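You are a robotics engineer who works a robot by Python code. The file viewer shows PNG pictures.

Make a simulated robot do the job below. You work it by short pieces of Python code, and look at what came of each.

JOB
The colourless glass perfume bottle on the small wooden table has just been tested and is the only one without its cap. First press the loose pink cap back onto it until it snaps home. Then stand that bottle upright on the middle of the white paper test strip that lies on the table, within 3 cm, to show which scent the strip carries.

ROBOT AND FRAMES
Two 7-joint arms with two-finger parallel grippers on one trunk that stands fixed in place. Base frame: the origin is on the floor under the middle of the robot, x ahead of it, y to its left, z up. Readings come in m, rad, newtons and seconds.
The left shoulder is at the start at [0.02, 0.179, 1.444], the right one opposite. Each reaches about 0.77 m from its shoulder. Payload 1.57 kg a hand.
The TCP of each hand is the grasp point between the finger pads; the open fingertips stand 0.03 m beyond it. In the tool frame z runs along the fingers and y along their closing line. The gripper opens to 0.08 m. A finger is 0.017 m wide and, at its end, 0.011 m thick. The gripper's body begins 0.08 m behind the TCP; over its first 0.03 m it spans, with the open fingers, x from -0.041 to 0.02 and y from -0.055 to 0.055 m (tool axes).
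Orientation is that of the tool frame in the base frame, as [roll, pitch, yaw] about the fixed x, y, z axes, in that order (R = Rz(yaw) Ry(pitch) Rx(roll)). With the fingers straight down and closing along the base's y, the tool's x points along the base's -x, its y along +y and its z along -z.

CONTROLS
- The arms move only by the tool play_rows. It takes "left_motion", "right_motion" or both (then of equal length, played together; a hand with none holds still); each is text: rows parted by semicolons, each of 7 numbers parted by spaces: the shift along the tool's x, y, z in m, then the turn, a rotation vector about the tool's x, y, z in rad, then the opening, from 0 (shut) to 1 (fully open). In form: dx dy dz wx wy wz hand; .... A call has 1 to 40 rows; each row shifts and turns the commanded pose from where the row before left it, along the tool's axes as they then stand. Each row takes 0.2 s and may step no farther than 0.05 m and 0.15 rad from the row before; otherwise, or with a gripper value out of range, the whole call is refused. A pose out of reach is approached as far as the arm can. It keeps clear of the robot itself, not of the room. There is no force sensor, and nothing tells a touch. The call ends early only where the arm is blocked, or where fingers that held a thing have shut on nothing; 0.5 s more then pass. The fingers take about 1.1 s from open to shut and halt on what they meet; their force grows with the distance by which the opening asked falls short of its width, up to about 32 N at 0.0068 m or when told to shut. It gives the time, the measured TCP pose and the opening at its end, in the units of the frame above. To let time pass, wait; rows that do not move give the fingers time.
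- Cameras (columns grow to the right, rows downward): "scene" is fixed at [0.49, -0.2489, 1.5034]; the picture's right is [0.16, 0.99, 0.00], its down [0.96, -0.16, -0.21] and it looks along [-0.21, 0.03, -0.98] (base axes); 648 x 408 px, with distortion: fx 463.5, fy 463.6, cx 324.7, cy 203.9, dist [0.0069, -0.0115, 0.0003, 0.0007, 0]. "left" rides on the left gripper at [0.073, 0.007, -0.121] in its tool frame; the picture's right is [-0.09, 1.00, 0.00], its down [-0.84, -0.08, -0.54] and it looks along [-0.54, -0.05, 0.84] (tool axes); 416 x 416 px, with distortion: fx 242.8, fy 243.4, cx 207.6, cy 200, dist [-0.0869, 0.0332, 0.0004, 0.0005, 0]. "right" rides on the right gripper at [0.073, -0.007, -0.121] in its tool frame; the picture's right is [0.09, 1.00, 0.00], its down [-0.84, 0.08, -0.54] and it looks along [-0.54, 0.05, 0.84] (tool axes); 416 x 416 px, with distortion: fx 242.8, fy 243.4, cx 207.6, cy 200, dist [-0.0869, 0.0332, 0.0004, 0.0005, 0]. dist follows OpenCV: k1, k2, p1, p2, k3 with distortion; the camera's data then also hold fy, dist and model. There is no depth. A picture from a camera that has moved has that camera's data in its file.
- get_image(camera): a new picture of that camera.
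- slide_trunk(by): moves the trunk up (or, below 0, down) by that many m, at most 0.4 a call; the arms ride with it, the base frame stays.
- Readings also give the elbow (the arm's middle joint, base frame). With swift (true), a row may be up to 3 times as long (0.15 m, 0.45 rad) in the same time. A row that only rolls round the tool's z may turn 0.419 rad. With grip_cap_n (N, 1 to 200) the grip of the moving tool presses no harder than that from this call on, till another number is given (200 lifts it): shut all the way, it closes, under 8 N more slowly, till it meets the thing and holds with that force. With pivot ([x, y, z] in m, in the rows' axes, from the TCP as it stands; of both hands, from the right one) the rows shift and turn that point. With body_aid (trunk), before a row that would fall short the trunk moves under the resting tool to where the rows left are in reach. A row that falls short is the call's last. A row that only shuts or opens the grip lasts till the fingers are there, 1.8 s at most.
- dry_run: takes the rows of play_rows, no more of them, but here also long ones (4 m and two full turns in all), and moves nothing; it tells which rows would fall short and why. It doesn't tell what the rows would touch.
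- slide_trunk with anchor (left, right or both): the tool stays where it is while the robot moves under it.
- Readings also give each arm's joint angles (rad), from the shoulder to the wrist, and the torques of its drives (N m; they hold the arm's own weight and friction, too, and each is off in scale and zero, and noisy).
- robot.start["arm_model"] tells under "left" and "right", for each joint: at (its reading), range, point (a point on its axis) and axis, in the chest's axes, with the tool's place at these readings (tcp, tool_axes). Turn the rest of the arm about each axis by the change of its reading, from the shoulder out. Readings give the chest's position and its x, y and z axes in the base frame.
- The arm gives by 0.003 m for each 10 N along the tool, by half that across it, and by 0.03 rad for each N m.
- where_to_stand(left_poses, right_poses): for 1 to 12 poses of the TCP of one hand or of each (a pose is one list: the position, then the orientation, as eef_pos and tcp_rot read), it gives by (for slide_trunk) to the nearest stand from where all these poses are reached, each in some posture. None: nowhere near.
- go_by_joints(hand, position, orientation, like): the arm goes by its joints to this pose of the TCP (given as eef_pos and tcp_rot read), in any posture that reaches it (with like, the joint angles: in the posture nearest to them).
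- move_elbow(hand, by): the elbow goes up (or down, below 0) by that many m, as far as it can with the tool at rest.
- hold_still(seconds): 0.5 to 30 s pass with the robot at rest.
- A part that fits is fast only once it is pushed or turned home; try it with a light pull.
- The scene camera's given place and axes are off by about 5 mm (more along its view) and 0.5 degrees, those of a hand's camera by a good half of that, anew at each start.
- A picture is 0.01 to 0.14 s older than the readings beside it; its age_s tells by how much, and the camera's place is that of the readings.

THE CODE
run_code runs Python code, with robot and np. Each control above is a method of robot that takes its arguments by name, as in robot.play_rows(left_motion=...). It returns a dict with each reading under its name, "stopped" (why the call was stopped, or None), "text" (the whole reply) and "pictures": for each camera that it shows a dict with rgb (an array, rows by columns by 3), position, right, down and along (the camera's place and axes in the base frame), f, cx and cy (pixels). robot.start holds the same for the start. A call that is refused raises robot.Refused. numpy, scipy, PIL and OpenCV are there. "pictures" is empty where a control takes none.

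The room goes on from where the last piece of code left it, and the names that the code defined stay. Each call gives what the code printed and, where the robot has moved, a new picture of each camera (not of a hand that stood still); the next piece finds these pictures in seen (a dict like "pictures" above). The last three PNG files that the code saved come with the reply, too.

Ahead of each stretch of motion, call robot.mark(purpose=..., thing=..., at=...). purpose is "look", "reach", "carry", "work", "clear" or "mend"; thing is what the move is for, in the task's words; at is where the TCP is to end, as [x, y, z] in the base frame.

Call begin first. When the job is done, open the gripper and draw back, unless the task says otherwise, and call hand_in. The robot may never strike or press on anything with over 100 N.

Request:
begin()

```text
The code runs in /workdir/runs/start0.
time_s: 0.0
left_eef_pos: [0.2772, 0.0092, 0.8936]
left_tcp_rot: [-3.142, 0.0, -3.142]
left_opening: 0.0802
left_joint angles: [0.009, -0.086, -0.508, 1.435, -0.07, -1.484, 0.515]
left_joint torques: [5.03, -4.12, 0.08, 4.62, 0.01, -0.03, 0.0]
left_elbow: [0.0465, 0.1389, 1.1569]
right_eef_pos: [0.1708, -0.2176, 0.899]
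right_tcp_rot: [3.141, 0.001, -3.141]
right_opening: 0.0798
right_joint angles: [-0.363, 0.661, -0.461, 1.909, 0.382, -1.271, 0.593]
right_joint torques: [1.53, 4.45, 1.79, 3.63, -0.01, -0.01, 0.06]
right_elbow: [-0.0421, -0.3513, 1.2141]
trunk travel left (down, up): [-0.497, 0.073]
chest position: [0.0008, 0.0002, 1.4442]
chest axes: [[1.0, -0.0004, 0.0], [0.0004, 1.0, 0.0], [0.0, 0.0, 1.0]]
at 0 s; pictures: scene, right, left
```

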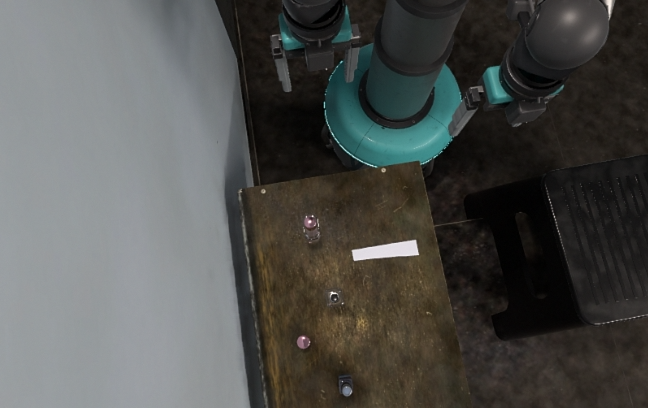

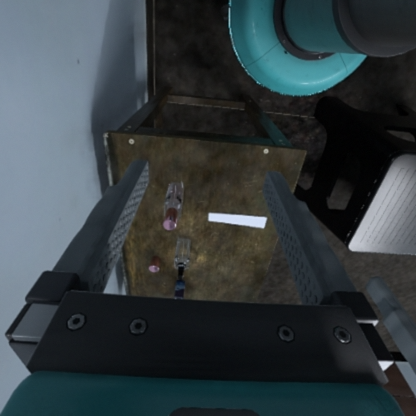

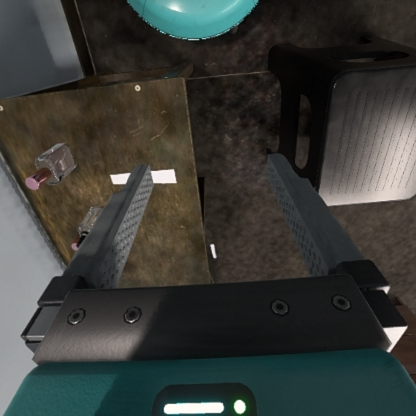

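```python
from PIL import Image
import cv2, json
S=robot.start
print(S.keys())
for k,p in S['pictures'].items():
    print(k,{a:(b if a!='rgb' else b.shape) for a,b in p.items()})
print(S['arm_model'])
def crop(p,box,s,name):
    im=Image.fromarray(p['rgb']).crop(box)
    im=im.resize((int(im.width*s),int(im.height*s)),Image.BICUBIC); im.save(name)
crop(S['pictures']['scene'],(230,150,480,408),4,'a.png')
crop(S['pictures']['right'],(100,120,310,310),5,'b.png')
crop(S['pictures']['left'],(0,80,220,290),5,'c.png')
```

```text
dict_keys(['stopped', 'text', 'time_s', 'left_eef_pos', 'left_tcp_rot', 'left_opening', 'left_joint angles', 'left_joint torques', 'left_elbow', 'right_eef_pos', 'right_tcp_rot', 'right_opening', 'right_joint angles', 'right_joint torques', 'right_elbow', 'trunk travel left (down, up)', 'chest position', 'chest axes', 'pictures', 'arm_model'])
scene {'position': array([ 0.49  , -0.2489,  1.5034]), 'right': array([0.1597, 0.9872, 0.    ]), 'down': array([ 0.9645, -0.1561, -0.2128]), 'along': array([-0.2101,  0.034 , -0.9771]), 'f': 463.5, 'cx': 324.7, 'cy': 203.9, 'fy': 463.6, 'dist': array([ 0.0069, -0.0115,  0.0003,  0.0007,  0.    ]), 'model': 'radial', 'age_s': 0.099, 'rgb': (408, 648, 3)}
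right {'position': array([ 0.0992, -0.224 ,  1.0197]), 'right': array([-9.160e-02,  9.958e-01, -7.000e-04]), 'down': array([0.8369, 0.0774, 0.5418]), 'along': array([ 0.5396,  0.0491, -0.8405]), 'f': 242.8, 'cx': 207.6, 'cy': 200.0, 'fy': 243.4, 'dist': array([-0.0869,  0.0332,  0.0004,  0.0005,  0.    ]), 'model': 'radial', 'age_s': 0.078, 'rgb': (416, 416, 3)}
left {'position': array([0.2036, 0.0147, 1.0158]), 'right': array([ 0.0924,  0.9957, -0.    ]), 'down': array([ 0.8364, -0.0776,  0.5426]), 'along': array([ 0.5403, -0.0502, -0.84  ]), 'f': 242.8, 'cx': 207.6, 'cy': 200.0, 'fy': 243.4, 'dist': array([-0.0869,  0.0332,  0.0004,  0.0005,  0.    ]), 'model': 'radial', 'age_s': 0.102, 'rgb': (416, 416, 3)}
{'left': {'at': [0.0096, -0.08482, -0.50702, 1.43431, -0.06981, -1.48423, 0.51487], 'range': [[-1.15192, 2.96706], [-0.40143, 2.56563], [-2.56563, 2.56563], [0.03491, 2.51327], [-2.86234, 2.86234], [-2.00713, 2.00713], [-3.00197, 3.00197]], 'point': [[0.02, 0.1132, 0.0], [0.02, 0.1792, 0.0], [0.0208, 0.1718, -0.087], [0.0475, 0.1408, -0.2887], [0.119, 0.0981, -0.3243], [0.2774, 0.0084, -0.3401], [0.2774, 0.0084, -0.3951]], 'axis': [[0.0, -1.0, 0.0], [1.0, 0.0, 0.0095], [-0.0095, 0.0848, 0.9964], [-0.4863, -0.871, 0.0695], [-0.8669, 0.4909, 0.0866], [-0.4927, -0.8702, 0.0], [0.0001, 0.0, 1.0]], 'slides': [False, False, False, False, False, False, False], 'tcp': [0.2774, 0.0084, -0.5501], 'tool_axes': [[-1.0, 0.0003, 0.0001], [0.0003, 1.0, 0.0], [-0.0001, 0.0, -1.0]]}, 'right': {'at': [-0.3625, 0.66165, -0.46059, 1.90922, 0.38223, -1.2706, 0.59324], 'range': [[-1.15192, 2.96706], [-0.40143, 2.56563], [-2.56563, 2.56563], [0.03491, 2.51327], [-2.86234, 2.86234], [-2.00713, 2.00713], [-3.00197, 3.00197]], 'point': [[0.02, -0.1132, 0.0], [0.02, -0.1792, 0.0], [-0.0044,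 -0.2329, -0.0644], [-0.0405, -0.3482, -0.231], [0.0271, -0.3153, -0.2815], [0.1717, -0.2176, -0.3356], [0.1718, -0.2177, -0.3906]], 'axis': [[0.0, -1.0, 0.0], [-0.935, 0.0, 0.3547], [-0.2798, -0.6145, -0.7376], [0.6108, -0.7067, 0.357], [0.7916, 0.5347, -0.2958], [0.56, -0.8285, 0.0009], [0.0004, -0.0008, -1.0]], 'slides': [False, False, False, False, False, False, False], 'tcp': [0.1718, -0.2178, -0.5456], 'tool_axes': [[-1.0, -0.0011, -0.0004], [-0.0011, 1.0, -0.0008], [0.0004, -0.0008, -1.0]]}}
at 0 s; pictures: a.png, b.png, c.png
```

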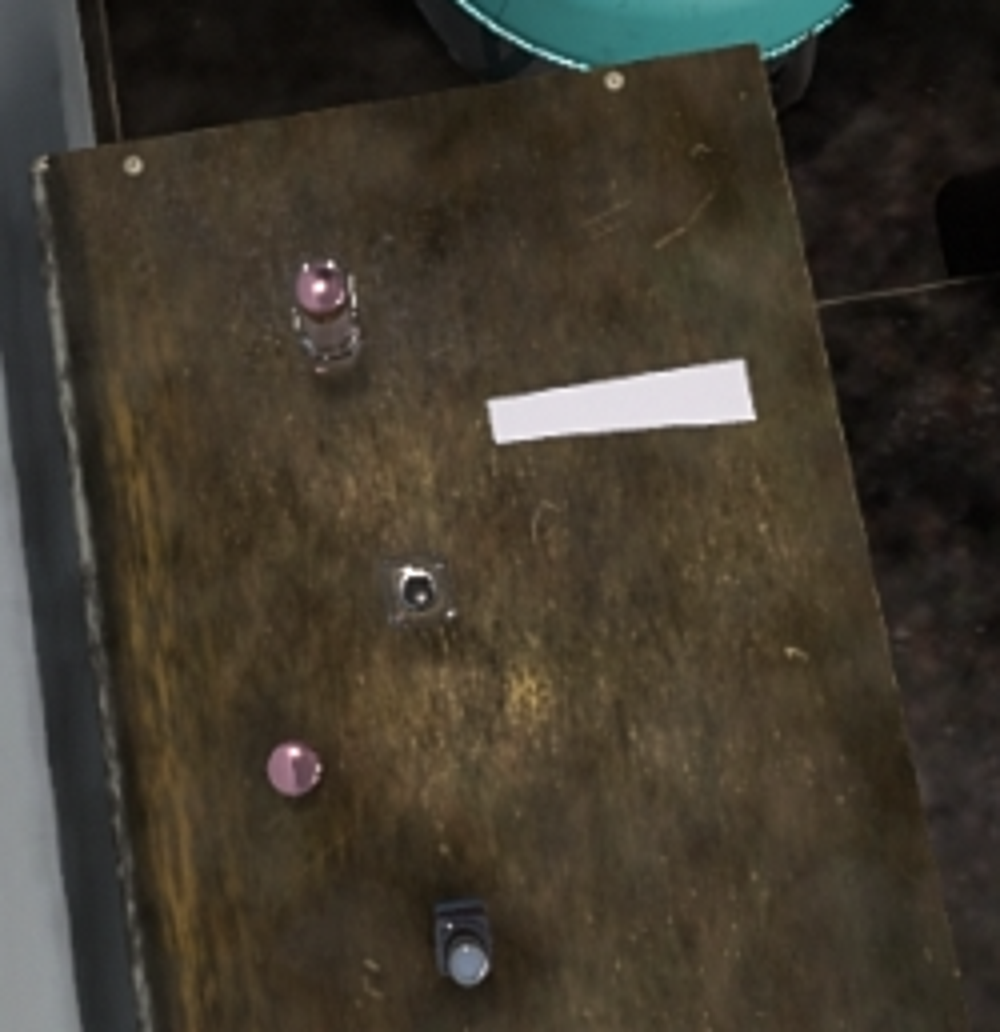

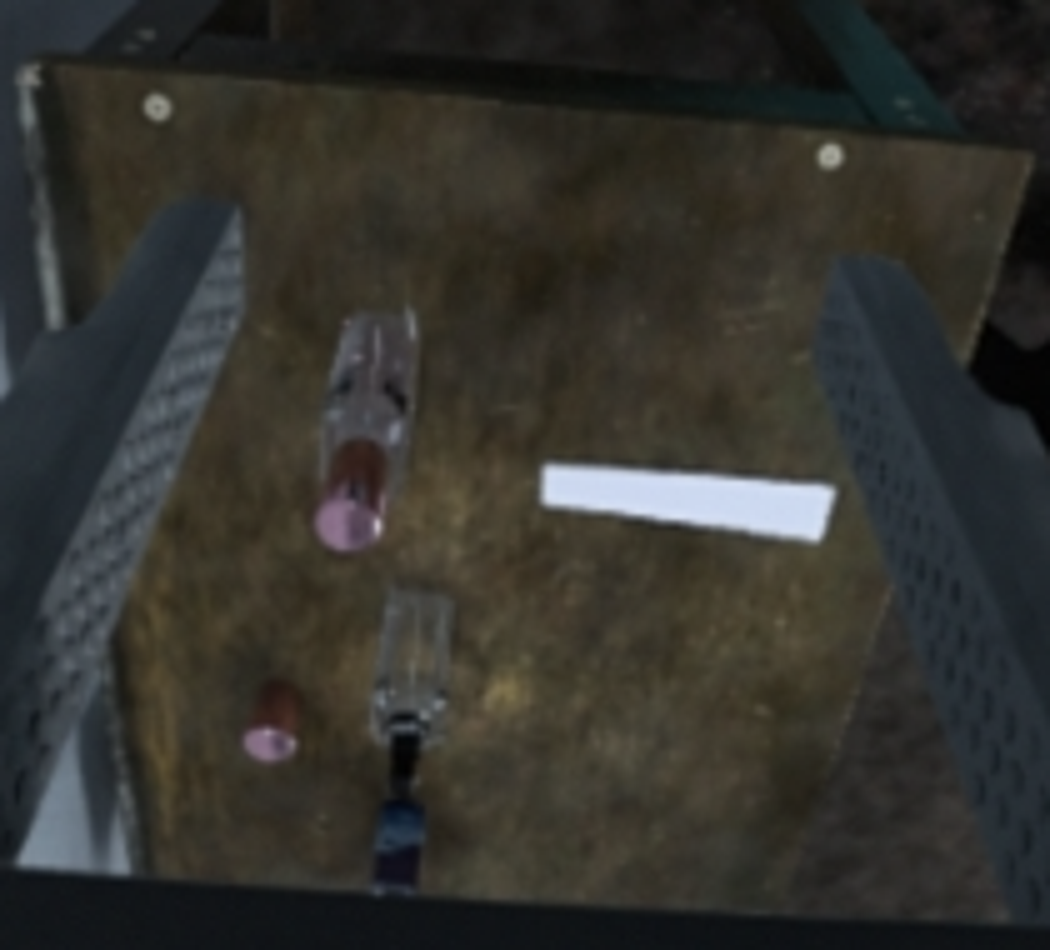

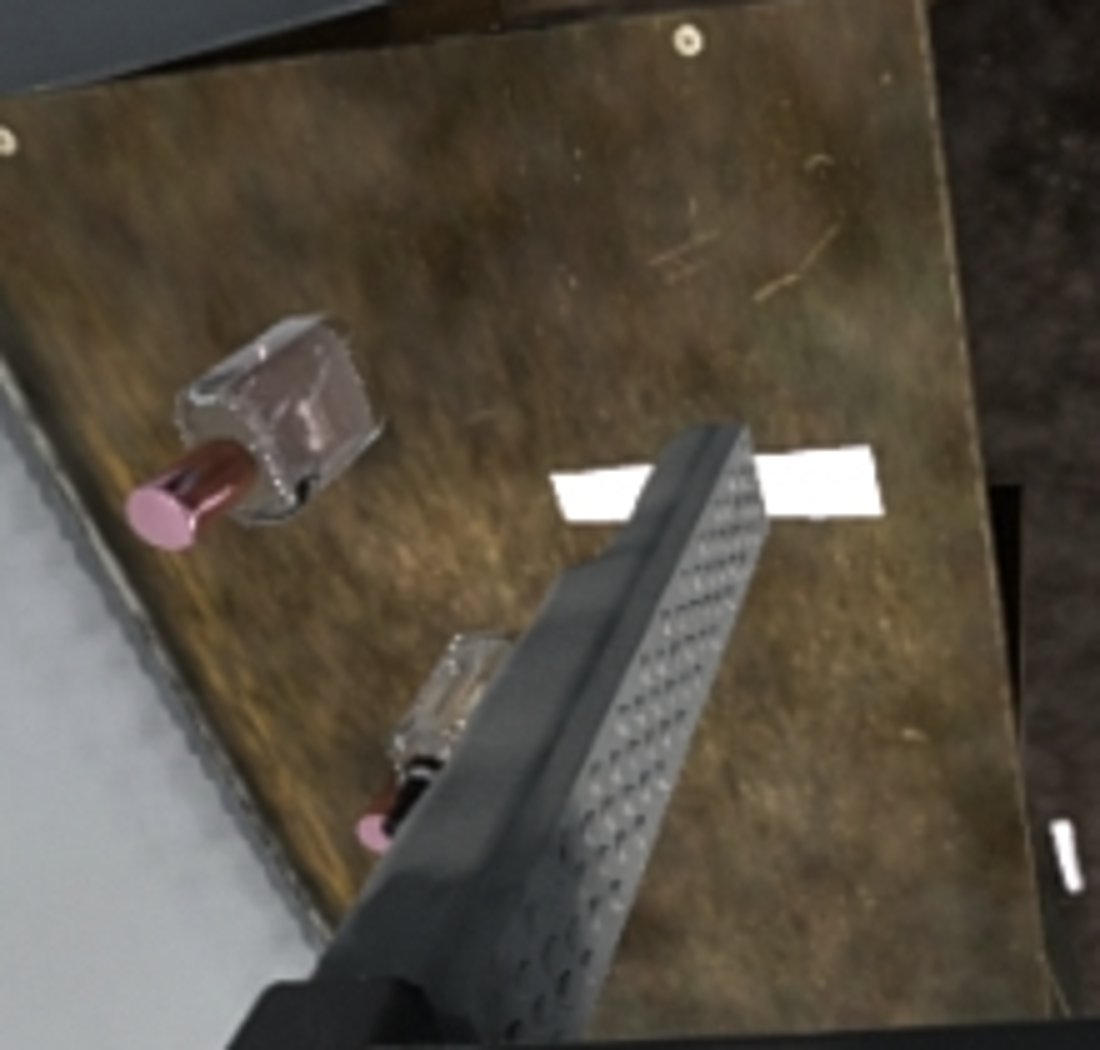

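```python
from scipy.spatial.transform import Rotation as Rot
def K(p): return np.array([[p['f'],0,p['cx']],[0,p['fy'],p['cy']],[0,0,1]])
def Rc(p): return np.array([p['right'],p['down'],p['along']]).T
def ray(p,uv):
    n=cv2.undistortPoints(np.array([[uv]],float),K(p),np.array(p['dist'],float))[0,0]
    d=Rc(p)@np.array([n[0],n[1],1]); return np.array(p['position']),d/np.linalg.norm(d)
def proj(p,X):
    X=np.atleast_2d(np.array(X,float)); c=(X-p['position'])@np.linalg.inv(Rc(p)).T
    return cv2.projectPoints(c,np.zeros(3),np.zeros(3),K(p),np.array(p['dist'],float))[0][:,0]
def tri(obs):
    A=np.zeros((3,3));b=np.zeros(3)
    for p,uv in obs:
        o,d=ray(p,uv);M=np.eye(3)-np.outer(d,d);A+=M;b+=M@o
    X=np.linalg.solve(A,b)
    return X.round(4),[ (proj(p,X)[0]-uv).round(1).tolist() for p,uv in obs]
def onz(p,uv,z):
    o,d=ray(p,uv);return o+d*(z-o[2])/d[2]
P=S['pictures'];sc,r0,l0=P['scene'],P['right'],P['left']
a=lambda x,y:(230+x/4-.5,150+y/4-.5)
b=lambda x,y:(100+x/5-.5,120+y/5-.5)
c=lambda x,y:(0+x/5-.5,80+y/5-.5)
pts={'screwR':[(sc,a(133,164)),(r0,b(157,107)),(l0,c(3,141))],
'screwL':[(sc,a(614,80)),(r0,b(830,156)),(l0,c(687,40))],
's1':[(sc,a(488,400)),(r0,b(543,464)),(l0,c(551,476))],
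's2':[(sc,a(497,443)),(r0,b(541,504)),(l0,c(565,520))],
's3':[(sc,a(744,360)),(r0,b(836,486)),(l0,c(869,446))],
's4':[(sc,a(756,419)),(r0,b(820,543)),(l0,c(885,514))],
'pinkbottle top':[(sc,a(320,286)),(r0,b(347,524)),(l0,c(160,518))],
'cap top':[(sc,a(294,769)),(r0,b(270,744)),(l0,c(378,832))],
'nozzle':[(sc,a(417,590)),(r0,b(404,785))],
'cornerL':[(sc,a(757,43)),(r0,b(1035,152))],
}
for k,v in pts.items(): print(k,tri(v))
crop(sc,(285,275,365,365),12,'a.png')
crop(r0,(135,225,215,305),12,'b.png')
crop(l0,(55,190,135,270),12,'c.png')
```

```text
screwR (array([ 0.2508, -0.3393,  0.611 ]), [[-2.3, -0.1], [3.4, -0.1], [-0.8, 0.7]])
screwL (array([ 0.2476, -0.0993,  0.6105]), [[-3.9, 0.9], [4.1, 0.0], [0.7, 0.7]])
s1 (array([ 0.3937, -0.189 ,  0.6077]), [[-4.2, 0.1], [3.4, 0.2], [0.7, 0.8]])
s2 (array([ 0.414 , -0.1885,  0.608 ]), [[-4.4, -0.4], [3.1, -0.0], [1.2, 1.3]])
s3 (array([ 0.3946, -0.064 ,  0.6066]), [[-4.9, 0.4], [3.1, 0.1], [1.7, 1.1]])
s4 (array([ 0.4241, -0.0638,  0.607 ]), [[-4.6, 0.6], [3.3, -0.4], [1.1, 1.4]])
pinkbottle top (array([ 0.345 , -0.2578,  0.7157]), [[-3.3, -0.2], [3.6, -0.2], [0.2, 1.0]])
cap top (array([ 0.5438, -0.3051,  0.6362]), [[-4.3, -1.5], [1.9, -0.1], [1.8, 1.4]])
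nozzle (array([ 0.4792, -0.2371,  0.7085]), [[-3.1, 0.3], [2.7, 0.3]])
cornerL (array([ 0.2403, -0.022 ,  0.6032]), [[-3.2, 1.9], [4.2, -0.3]])
at 0 s; pictures: a.png, b.png, c.png
```

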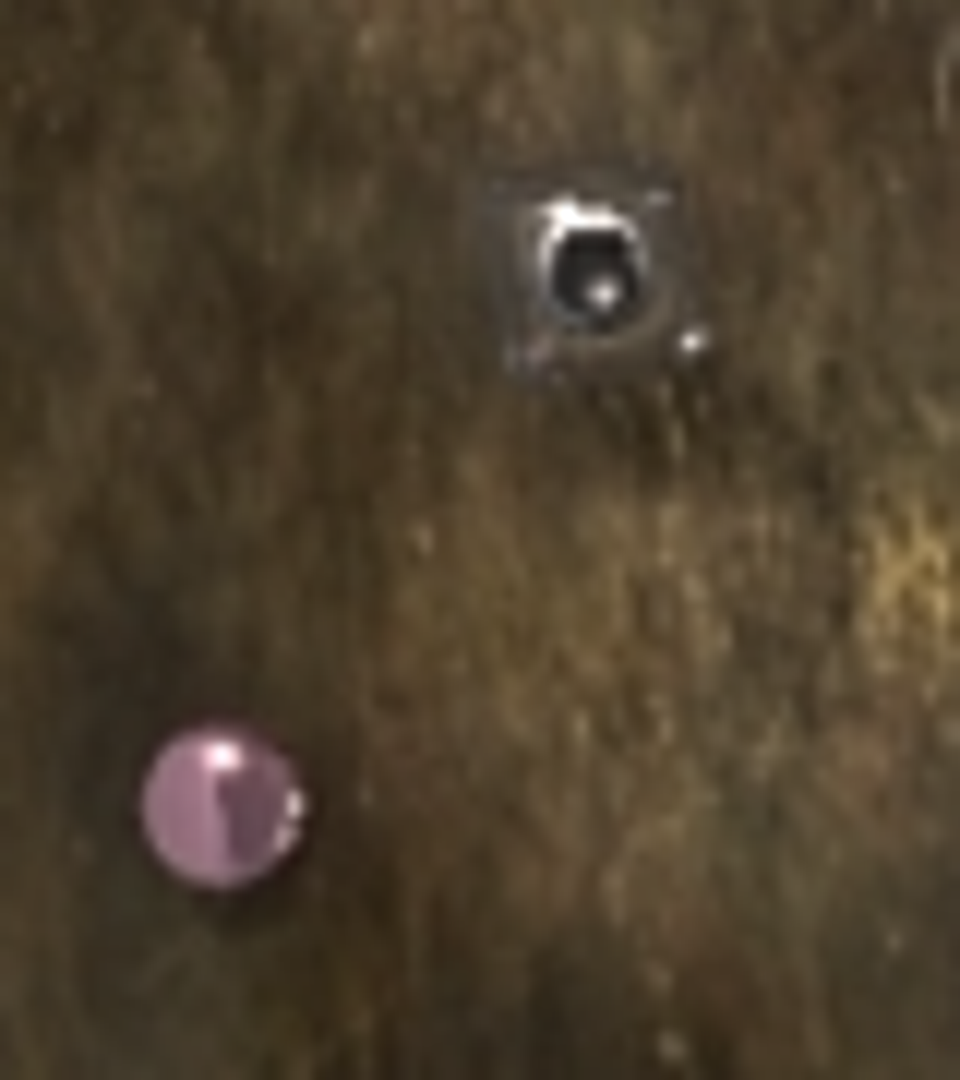

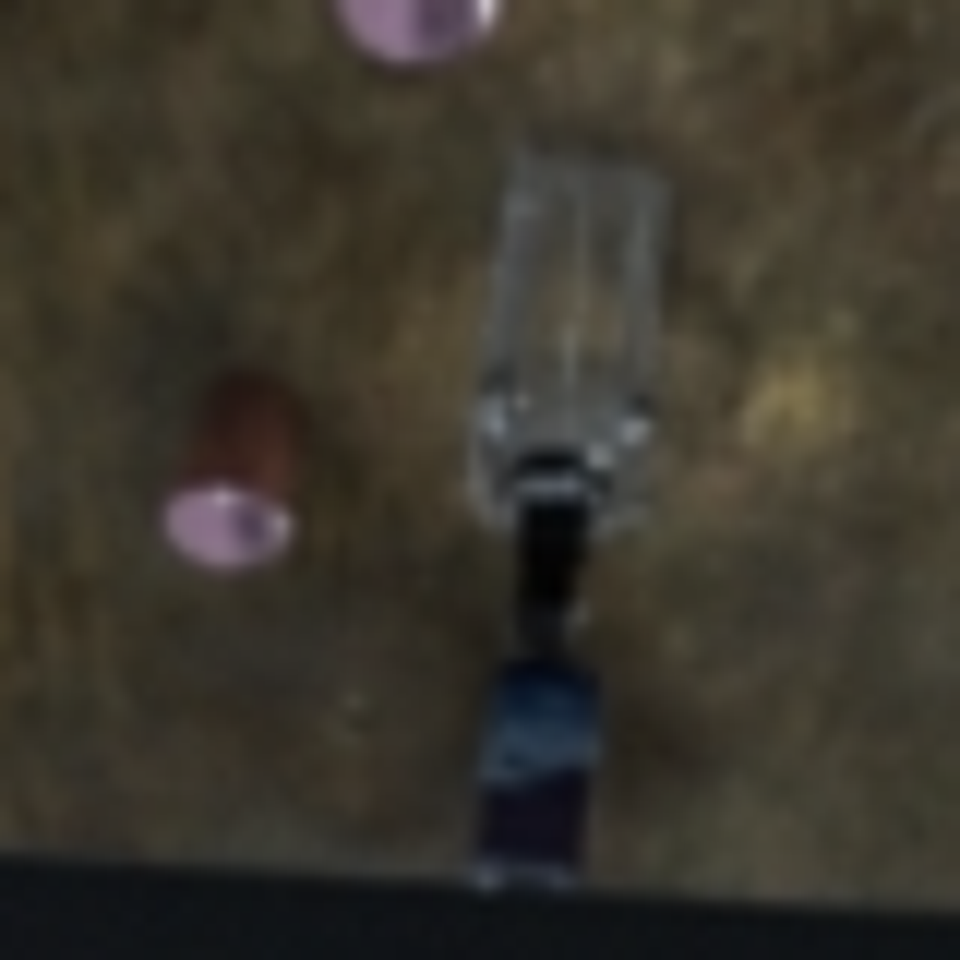

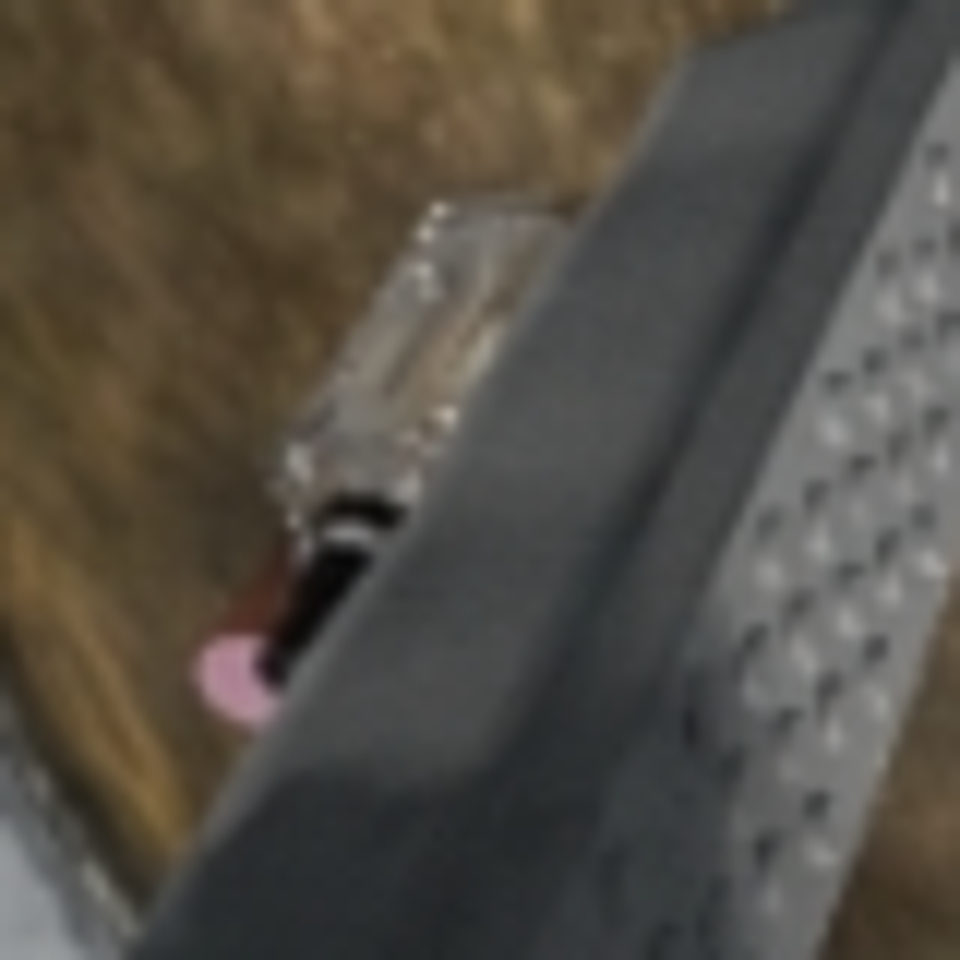

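```python
def cropg(p,box,s,name,g=0.6):
    im=Image.fromarray((255*(p['rgb']/255.)**g).astype(np.uint8)).crop(box)
    im=im.resize((int(im.width*s),int(im.height*s)),Image.BICUBIC); im.save(name)
cropg(sc,(180,0,648,230),3,'a.png')
cropg(r0,(0,0,416,416),3,'b.png')
for uv in [(235,0),(258,180)]: print(onz(sc,uv,0))
for uv in [(155,5),(155,90)]: print(onz(r0,uv,0))
for uv in [(240,190),(263,400),(420,162),(470,405)]: print('table',onz(sc,uv,0.607))
def Rt(tilt,yaw=0):
    R0=np.diag([-1.,1,-1])
    return Rot.from_euler('z',yaw,degrees=True).as_matrix()@Rot.from_euler('y',-tilt,degrees=True).as_matrix()@R0
def rpy(R): return Rot.from_matrix(R).as_euler('xyz').tolist()
print(Rt(30))
for t in [0,10,20,30,40]:
    poses=[[0.544,-0.305,0.645]+rpy(Rt(t)),[0.479,-0.237,0.77]+rpy(Rt(t)),[0.407,-0.126,0.71]+rpy(Rt(t))]
    try:
        r=robot.where_to_stand(right_poses=poses);print(t,r['text'])
    except Exception as e: print(t,e)
```

```text
[-0.64172151 -0.39947051  0.        ]
[ 0.04990167 -0.40457493  0.        ]
[-0.01400421 -0.41513894  0.        ]
[ 0.26135662 -0.41769828  0.        ]
table [ 0.24231591 -0.37979929  0.607     ]
table [ 0.63799429 -0.38615289  0.607     ]
table [ 0.24254479 -0.01407068  0.607     ]
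table [ 0.7058107  -0.01821871  0.607     ]
[[-0.8660254  0.         0.5      ]
 [ 0.         1.         0.       ]
 [-0.5        0.        -0.8660254]]
0 by: None
10 by: None
20 by: -0.4
30 by: -0.4
40 by: -0.4
at 0 s; pictures: scene, a.png, b.png
```

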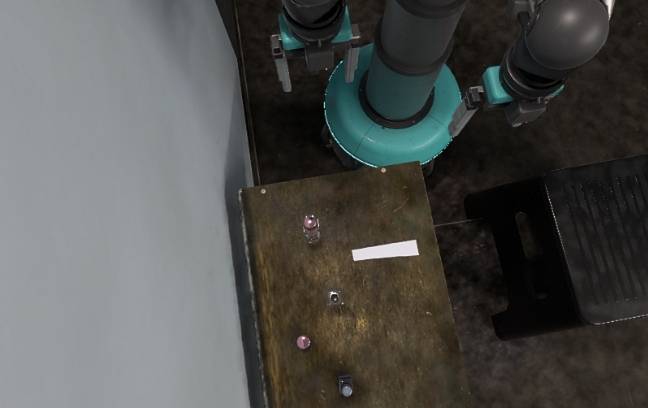

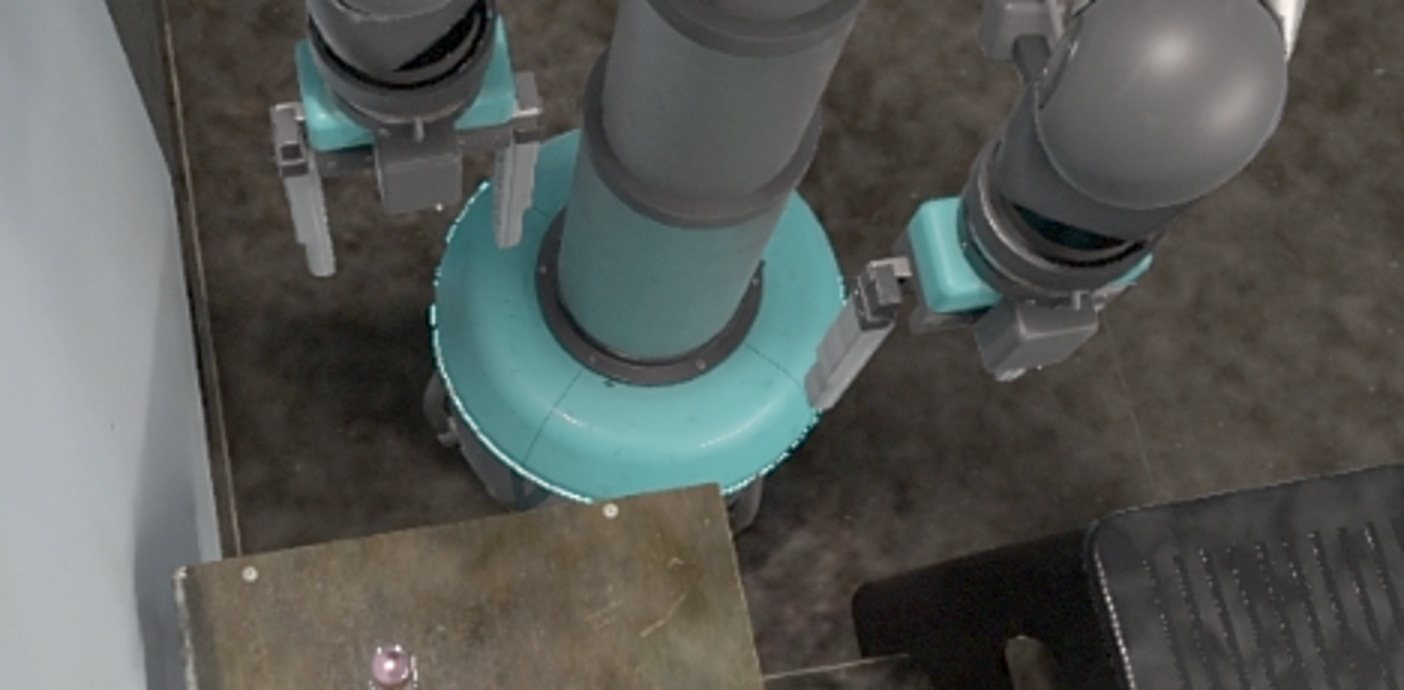

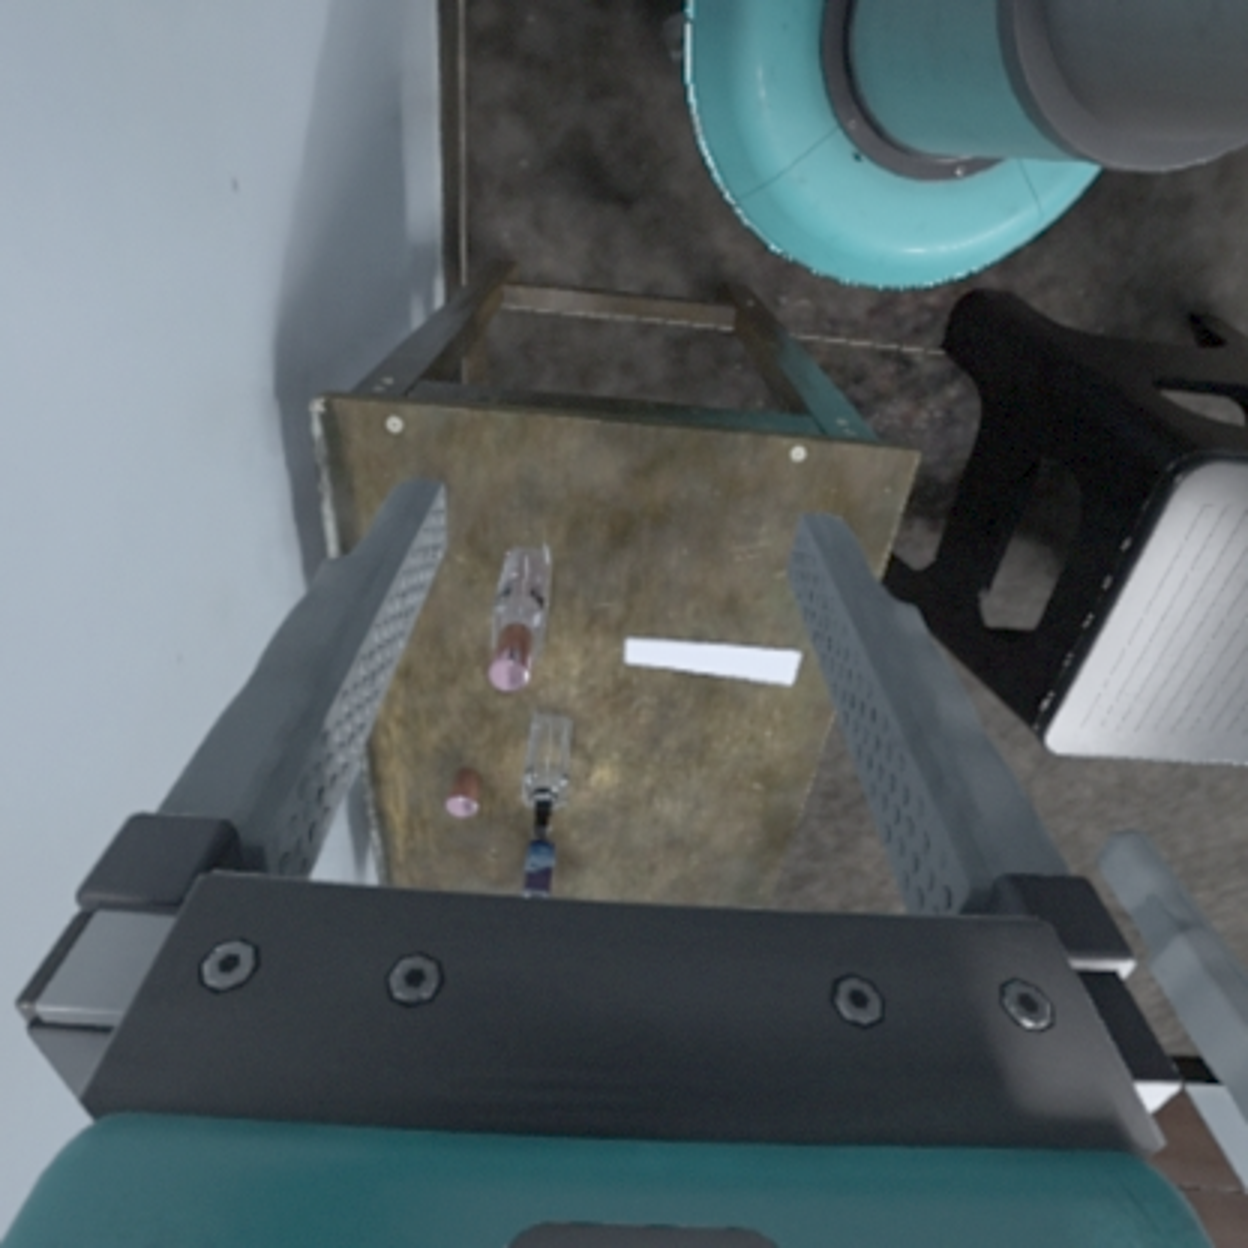

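```python
AM=S['arm_model']
def fk(h,q):
    m=AM[h];R=np.eye(3);t=np.zeros(3);pts=[];axs=[]
    for i in range(7):
        p=np.array(m['point'][i]);ax=np.array(m['axis'][i]);ax=ax/np.linalg.norm(ax)
        pts.append(R@p+t);axs.append(R@ax)
        Ri=Rot.from_rotvec(ax*(q[i]-m['at'][i])).as_matrix()
        t=R@(p-Ri@p)+t;R=R@Ri
    return R@np.array(m['tcp'])+t,R@np.array(m['tool_axes']).T,np.array(pts),np.array(axs)
def jac(h,q):
    p,R,pts,axs=fk(h,q)
    return np.vstack([np.cross(axs,p-pts).T,axs.T])
def ik(h,q,p,R,cz):
    q=np.array(q,float);rg=np.array(AM[h]['range'])
    for i in range(60):
        pp,RR,_,_=fk(h,q)
        e=np.r_[np.array(p)-[0,0,cz]-pp,Rot.from_matrix(R@RR.T).as_rotvec()]
        if np.linalg.norm(e)<1e-5:break
        J=jac(h,q);q=np.clip(q+J.T@np.linalg.solve(J@J.T+1e-5*np.eye(6),e),rg[:,0],rg[:,1])
    return q,np.linalg.norm(e)
def sim(h,q,way):
    for (p0,t0,c0),(p1,t1,c1) in zip(way[:-1],way[1:]):
        ys=[]
        for s in np.linspace(0,1,21)[1:]:
            cz=c0+(c1-c0)*s
            q,e=ik(h,q,np.array(p0)*(1-s)+np.array(p1)*s,Rt(t0+(t1-t0)*s),cz); ys.append(fk(h,q)[2][3][1])
        print(p1,t1,c1,'q',q.round(2),'e %.4f'%e,'elbow',(fk(h,q)[2][3]+[0,0,cz]).round(3),'min y %.3f'%min(ys))
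q0=S['right_joint angles']
sim('right',q0,[([0.171,-0.218,0.899],0,1.444),([0.45,-0.29,0.89],25,1.444),([0.45,-0.29,0.80],25,1.354),([0.45,-0.29,0.80],25,1.104),([0.52,-0.305,0.70],25,1.104),([0.537,-0.305,0.645],25,1.104),([0.47,-0.237,0.77],25,1.104),([0.40,-0.126,0.72],25,1.104)])
print()
sim('right',q0,[([0.171,-0.218,0.899],0,1.444),([0.42,-0.285,0.86],25,1.444),([0.42,-0.285,0.86],25,1.104),([0.52,-0.305,0.70],25,1.104),([0.537,-0.305,0.645],25,1.104),([0.47,-0.237,0.77],25,1.104),([0.40,-0.126,0.72],25,1.104)])
print()
sim('left',S['left_joint angles'],[([0.277,0.009,0.894],0,1.444),([0.277,0.009,0.894],0,1.25),([0.277,0.009,0.894],0,1.104)])
def rows_from(p0,R0,plist):
    out=[];p=np.array(p0,float);R=R0
    for pn,Rn,g in plist:
        d=R.T@(np.array(pn)-p);w=Rot.from_matrix(R.T@Rn).as_rotvec()
        out.append(' '.join('%.5f'%v for v in [*d,*w,g]));p=np.array(pn,float);R=Rn
    return '; '.join(out)
def pose(r,h='right'): return np.array(r[h+'_eef_pos']),Rot.from_euler('xyz',r[h+'_tcp_rot']).as_matrix()
p0,R0=pose(S)
r=robot.dry_run(right_motion=rows_from(p0,R0,[([0.45,-0.29,0.89],Rt(25),0.65)]));print(r)
r=robot.dry_run(right_motion=rows_from(p0,R0,[([0.42,-0.285,0.86],Rt(25),0.65),([0.537,-0.305,0.645],Rt(25),0.65)]));print(r['text'])
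```

```text
[0.45, -0.29, 0.89] 25 1.444 q [ 0.29  0.49 -0.45  1.07  0.52 -0.77  0.17] e 0.0000 elbow [ 0.119 -0.304  1.199] min y -0.348
[0.45, -0.29, 0.8] 25 1.354 q [ 0.29  0.49 -0.45  1.07  0.52 -0.77  0.17] e 0.0000 elbow [ 0.119 -0.304  1.109] min y -0.304
[0.45, -0.29, 0.8] 25 1.104 q [ 0.35  0.79 -0.28  1.88  0.72 -1.52  0.41] e 0.0000 elbow [ 0.118 -0.38   0.915] min y -0.380
[0.52, -0.305, 0.7] 25 1.104 q [ 0.5   0.59 -0.41  1.3   0.62 -1.19  0.18] e 0.0000 elbow [ 0.163 -0.332  0.9  ] min y -0.378
[0.537, -0.305, 0.645] 25 1.104 q [ 0.58  0.48 -0.45  0.98  0.61 -0.99  0.07] e 0.0000 elbow [ 0.185 -0.304  0.897] min y -0.331
[0.47, -0.237, 0.77] 25 1.104 q [ 0.41  0.63 -0.4   1.8   0.56 -1.51  0.46] e 0.0000 elbow [ 0.141 -0.341  0.892] min y -0.341
[0.4, -0.126, 0.72] 25 1.104 q [ 0.25  0.46 -0.6   1.99  0.25 -1.56  0.7 ] e 0.0000 elbow [ 0.108 -0.294  0.85 ] min y -0.339

[0.42, -0.285, 0.86] 25 1.444 q [ 0.21  0.48 -0.47  1.05  0.49 -0.68  0.2 ] e 0.0000 elbow [ 0.101 -0.301  1.191] min y -0.348
[0.42, -0.285, 0.86] 25 1.104 q [ 0.37  0.87 -0.21  2.08  0.83 -1.69  0.51] e 0.0000 elbow [ 0.115 -0.399  0.936] min y -0.399
[0.52, -0.305, 0.7] 25 1.104 q [ 0.51  0.6  -0.42  1.3   0.63 -1.18  0.19] e 0.0000 elbow [ 0.163 -0.334  0.901] min y -0.397
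[0.537, -0.305, 0.645] 25 1.104 q [ 0.58  0.49 -0.46  0.98  0.61 -0.99  0.08] e 0.0000 elbow [ 0.185 -0.305  0.898] min y -0.333
[0.47, -0.237, 0.77] 25 1.104 q [ 0.42  0.64 -0.41  1.8   0.57 -1.51  0.46] e 0.0000 elbow [ 0.142 -0.343  0.894] min y -0.343
[0.4, -0.126, 0.72] 25 1.104 q [ 0.25  0.47 -0.62  1.99  0.26 -1.56  0.71] e 0.0000 elbow [ 0.109 -0.296  0.851] min y -0.341

[0.277, 0.009, 0.894] 0 1.25 q [-0.05 -0.4  -0.35  2.05 -0.52 -2.01  0.08] e 0.1034 elbow [0.034 0.057 0.985] min y 0.057
[0.277, 0.009, 0.894] 0 1.104 q [ 0.41 -0.4  -0.37  2.13 -1.59 -2.01 -0.74] e 1.0300 elbow [0.149 0.056 0.872] min y 0.056
{'stopped': None, 'text': 'every row is in reach', 'every row is in reach': '', 'pictures': {}}
right hand would fall short: row 2 (row 2: the arm is stretched; short by 0.196 m and 0.0 rad; the last pose is in reach with the trunk moved by -0.35 m; with body_aid the robot looks for a place from which the rows are in reach)
at 0 s; pictures: scene
```

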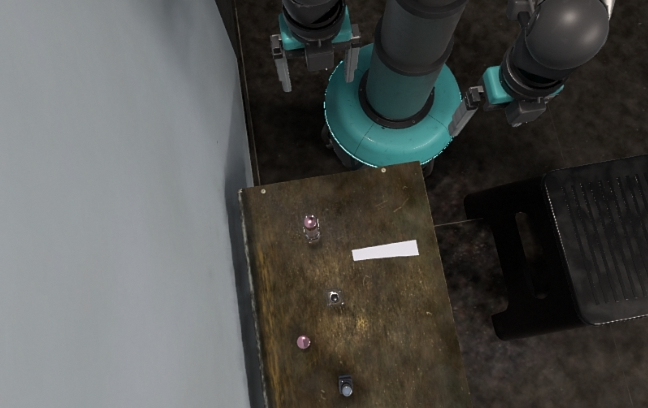

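```python
print('stool',tri([(sc,(583,322)),(r0,(348,249))]),tri([(sc,(546,180)),(r0,(394,154)),(l0,(342,71))]))
def smooth(s): return s*s*(3-2*s)
def line(p0,R0,p1,R1,n,g0,g1,ease=True):
    w=Rot.from_matrix(R0.T@R1).as_rotvec();out=[]
    for i in range(1,n+1):
        s=i/n; s=smooth(s) if ease else s
        out.append((np.array(p0)*(1-s)+np.array(p1)*s,R0@Rot.from_rotvec(w*s).as_matrix(),g0+(g1-g0)*s))
    return out
sim('right',q0,[([0.171,-0.218,0.899],0,1.444),([0.485,-0.275,0.905],25,1.444),([0.485,-0.275,0.785],25,1.324),([0.485,-0.275,0.785],25,1.104),([0.52,-0.305,0.70],25,1.104),([0.537,-0.305,0.645],25,1.104),([0.47,-0.237,0.77],25,1.104),([0.40,-0.126,0.72],25,1.104)])
sim('left',S['left_joint angles'],[([0.277,0.009,0.894],0,1.444),([0.29,0.13,0.98],0,1.444)])
pl,Rl=pose(S,'left')
RG=Rt(25)
mr=rows_from(p0,R0,line(p0,R0,[0.485,-0.275,0.905],RG,12,1,0.65))
ml=rows_from(pl,Rl,line(pl,Rl,[0.29,0.13,0.98],Rl,12,1,1))
print(robot.dry_run(right_motion=mr,left_motion=ml)['text'])
```

```text
stool (array([0.6194, 0.303 , 0.4436]), [[-2.5, 1.4], [2.0, 0.1]]) (array([0.2832, 0.32  , 0.4097]), [[-4.4, 1.2], [4.4, -2.9], [0.7, 4.7]])
[0.485, -0.275, 0.905] 25 1.444 q [ 0.4   0.42 -0.47  0.97  0.51 -0.81  0.15] e 0.0000 elbow [ 0.15  -0.287  1.205] min y -0.348
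[0.485, -0.275, 0.785] 25 1.324 q [ 0.4   0.42 -0.47  0.97  0.51 -0.81  0.15] e 0.0000 elbow [ 0.15  -0.287  1.085] min y -0.287
[0.485, -0.275, 0.785] 25 1.104 q [ 0.46  0.67 -0.34  1.72  0.64 -1.5   0.36] e 0.0000 elbow [ 0.147 -0.353  0.906] min y -0.353
[0.52, -0.305, 0.7] 25 1.104 q [ 0.5   0.58 -0.39  1.3   0.61 -1.19  0.17] e 0.0000 elbow [ 0.162 -0.33   0.898] min y -0.352
[0.537, -0.305, 0.645] 25 1.104 q [ 0.57  0.48 -0.43  0.98  0.59 -0.99  0.06] e 0.0000 elbow [ 0.185 -0.302  0.896] min y -0.329
[0.47, -0.237, 0.77] 25 1.104 q [ 0.41  0.61 -0.38  1.8   0.55 -1.52  0.44] e 0.0000 elbow [ 0.141 -0.338  0.89 ] min y -0.338
[0.4, -0.126, 0.72] 25 1.104 q [ 0.24  0.45 -0.59  1.99  0.24 -1.56  0.68] e 0.0000 elbow [ 0.106 -0.291  0.848] min y -0.336
[0.29, 0.13, 0.98] 0 1.444 q [-0.04  0.15 -0.3   1.89  0.14 -1.81  0.34] e 0.0000 elbow [0.036 0.215 1.154] min y 0.145
every row is in reach
at 0 s; pictures: scene
```

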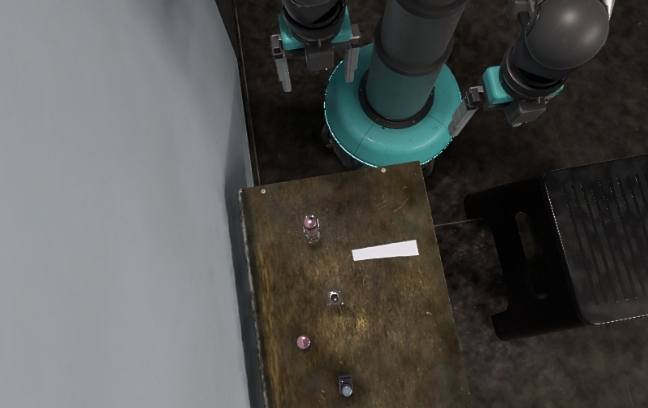

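```python
def avg(cam,n=6):
    ps=[robot.get_image(camera=cam)['pictures'][cam] for i in range(n)]
    p=dict(ps[-1]);p['rgbf']=np.mean([q['rgb'].astype(float) for q in ps],0);p['rgb']=p['rgbf'].round().astype(np.uint8);return p
V={}
V['s0']=avg('scene');V['r0']=avg('right');V['l0']=avg('left')
RD={'r0':S}
robot.mark(purpose='reach',thing='loose pink cap',at=[0.537,-0.305,0.645])
r=robot.play_rows(right_motion=mr,left_motion=ml);print(r['text'])
RD['r1']=r;V['r1']=avg('right');V['l1']=avg('left')
```

```text
time_s: 3.0
left_eef_pos: [0.2894, 0.1288, 0.9793]
left_tcp_rot: [-3.142, 0.0, 3.14]
left_opening: 0.0802
left_joint angles: [-0.038, 0.148, -0.298, 1.89, 0.134, -1.81, 0.337]
left_joint torques: [5.47, 0.12, 0.99, 4.51, -0.02, -0.01, 0.0]
left_elbow: [0.035, 0.2123, 1.1507]
right_eef_pos: [0.4859, -0.2733, 0.9032]
right_tcp_rot: [-3.137, 0.434, -3.135]
right_opening: 0.0511
right_joint angles: [0.408, 0.414, -0.463, 0.96, 0.501, -0.81, 0.138]
right_joint torques: [9.37, 4.47, 2.24, 3.88, -0.1, 0.31, 0.09]
right_elbow: [0.1519, -0.2829, 1.2036]
left joints allow a turn about the tool's z of: [4.189, -1.047]
right joints allow a turn about the tool's z of: [4.712, -4.538]
trunk travel left (down, up): [-0.497, 0.073]
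chest position: [0.0008, 0.0002, 1.4442]
chest axes: [[1.0, 0.0, 0.0], [0.0, 1.0, 0.0], [0.0, 0.0, 1.0]]
at 3 s; pictures: scene, right, left
```

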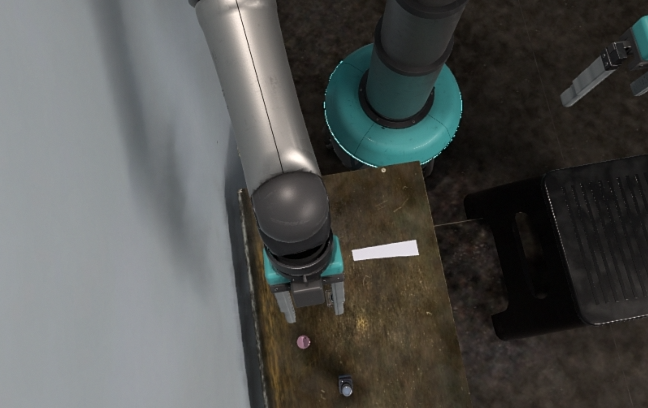

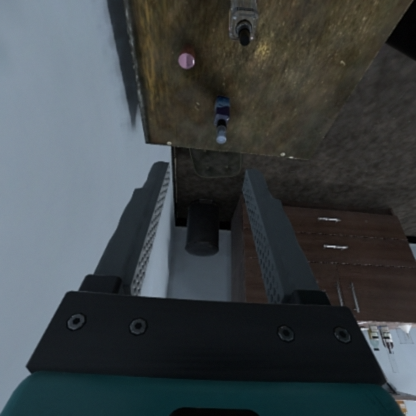

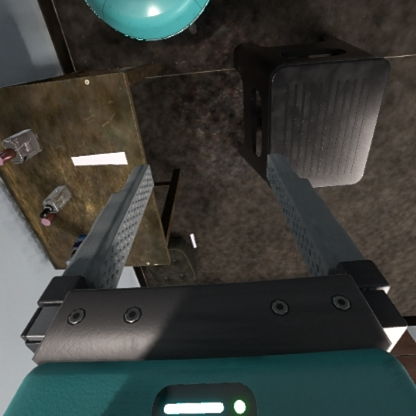

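```python
r=robot.slide_trunk(by=-0.125);print(r['text'])
RD['r2']=r;V['r2']=avg('right');V['l2']=avg('left')
r=robot.slide_trunk(by=-0.21,anchor='right');print(r['text'])
RD['r3']=r;V['r3']=avg('right');V['l3']=avg('left')
cropg(V['r3'],(100,0,350,250),4,'a.png',0.7)
cropg(V['r1'],(120,0,320,170),5,'b.png',0.7)
```

```text
time_s: 5.1
left_eef_pos: [0.2891, 0.1282, 0.8565]
left_tcp_rot: [-3.142, 0.0, -3.142]
left_opening: 0.0802
left_joint angles: [-0.037, 0.152, -0.3, 1.897, 0.138, -1.815, 0.342]
left_joint torques: [5.02, -0.46, 1.12, 4.4, -0.04, 0.08, -0.03]
left_elbow: [0.036, 0.216, 1.0257]
right_eef_pos: [0.4864, -0.2747, 0.78]
right_tcp_rot: [-3.137, 0.433, -3.135]
right_opening: 0.0511
right_joint angles: [0.41, 0.421, -0.469, 0.967, 0.504, -0.813, 0.145]
right_joint torques: [10.26, 3.56, 2.25, 3.37, 0.03, 0.46, 0.03]
right_elbow: [0.1499, -0.2877, 1.0788]
trunk travel left (down, up): [-0.372, 0.198]
chest position: [-0.0004, -0.0016, 1.3173]
chest axes: [[1.0, 0.0, 0.0], [0.0, 1.0, 0.0], [0.0, 0.0, 1.0]]
time_s: 8.9
left_eef_pos: [0.2901, 0.1277, 0.6458]
left_tcp_rot: [-3.142, 0.0, -3.142]
left_opening: 0.0802
left_joint angles: [-0.037, 0.15, -0.3, 1.892, 0.136, -1.81, 0.34]
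left_joint torques: [4.81, -0.32, 1.01, 4.46, -0.01, 0.07, -0.02]
left_elbow: [0.0367, 0.2154, 0.822]
right_eef_pos: [0.4863, -0.2748, 0.7803]
right_tcp_rot: [-3.137, 0.434, -3.135]
right_opening: 0.0511
right_joint angles: [0.45, 0.663, -0.353, 1.696, 0.623, -1.473, 0.351]
right_joint torques: [9.44, 4.94, 3.69, 3.14, -0.18, 0.44, 0.02]
right_elbow: [0.1448, -0.3526, 0.9099]
trunk travel left (down, up): [-0.162, 0.408]
chest position: [0.0, 0.0005, 1.1097]
chest axes: [[1.0, 0.0, 0.0], [0.0, 1.0, 0.0], [0.0, 0.0, 1.0]]
at 9 s; pictures: scene, right, left, a.png, b.png
```

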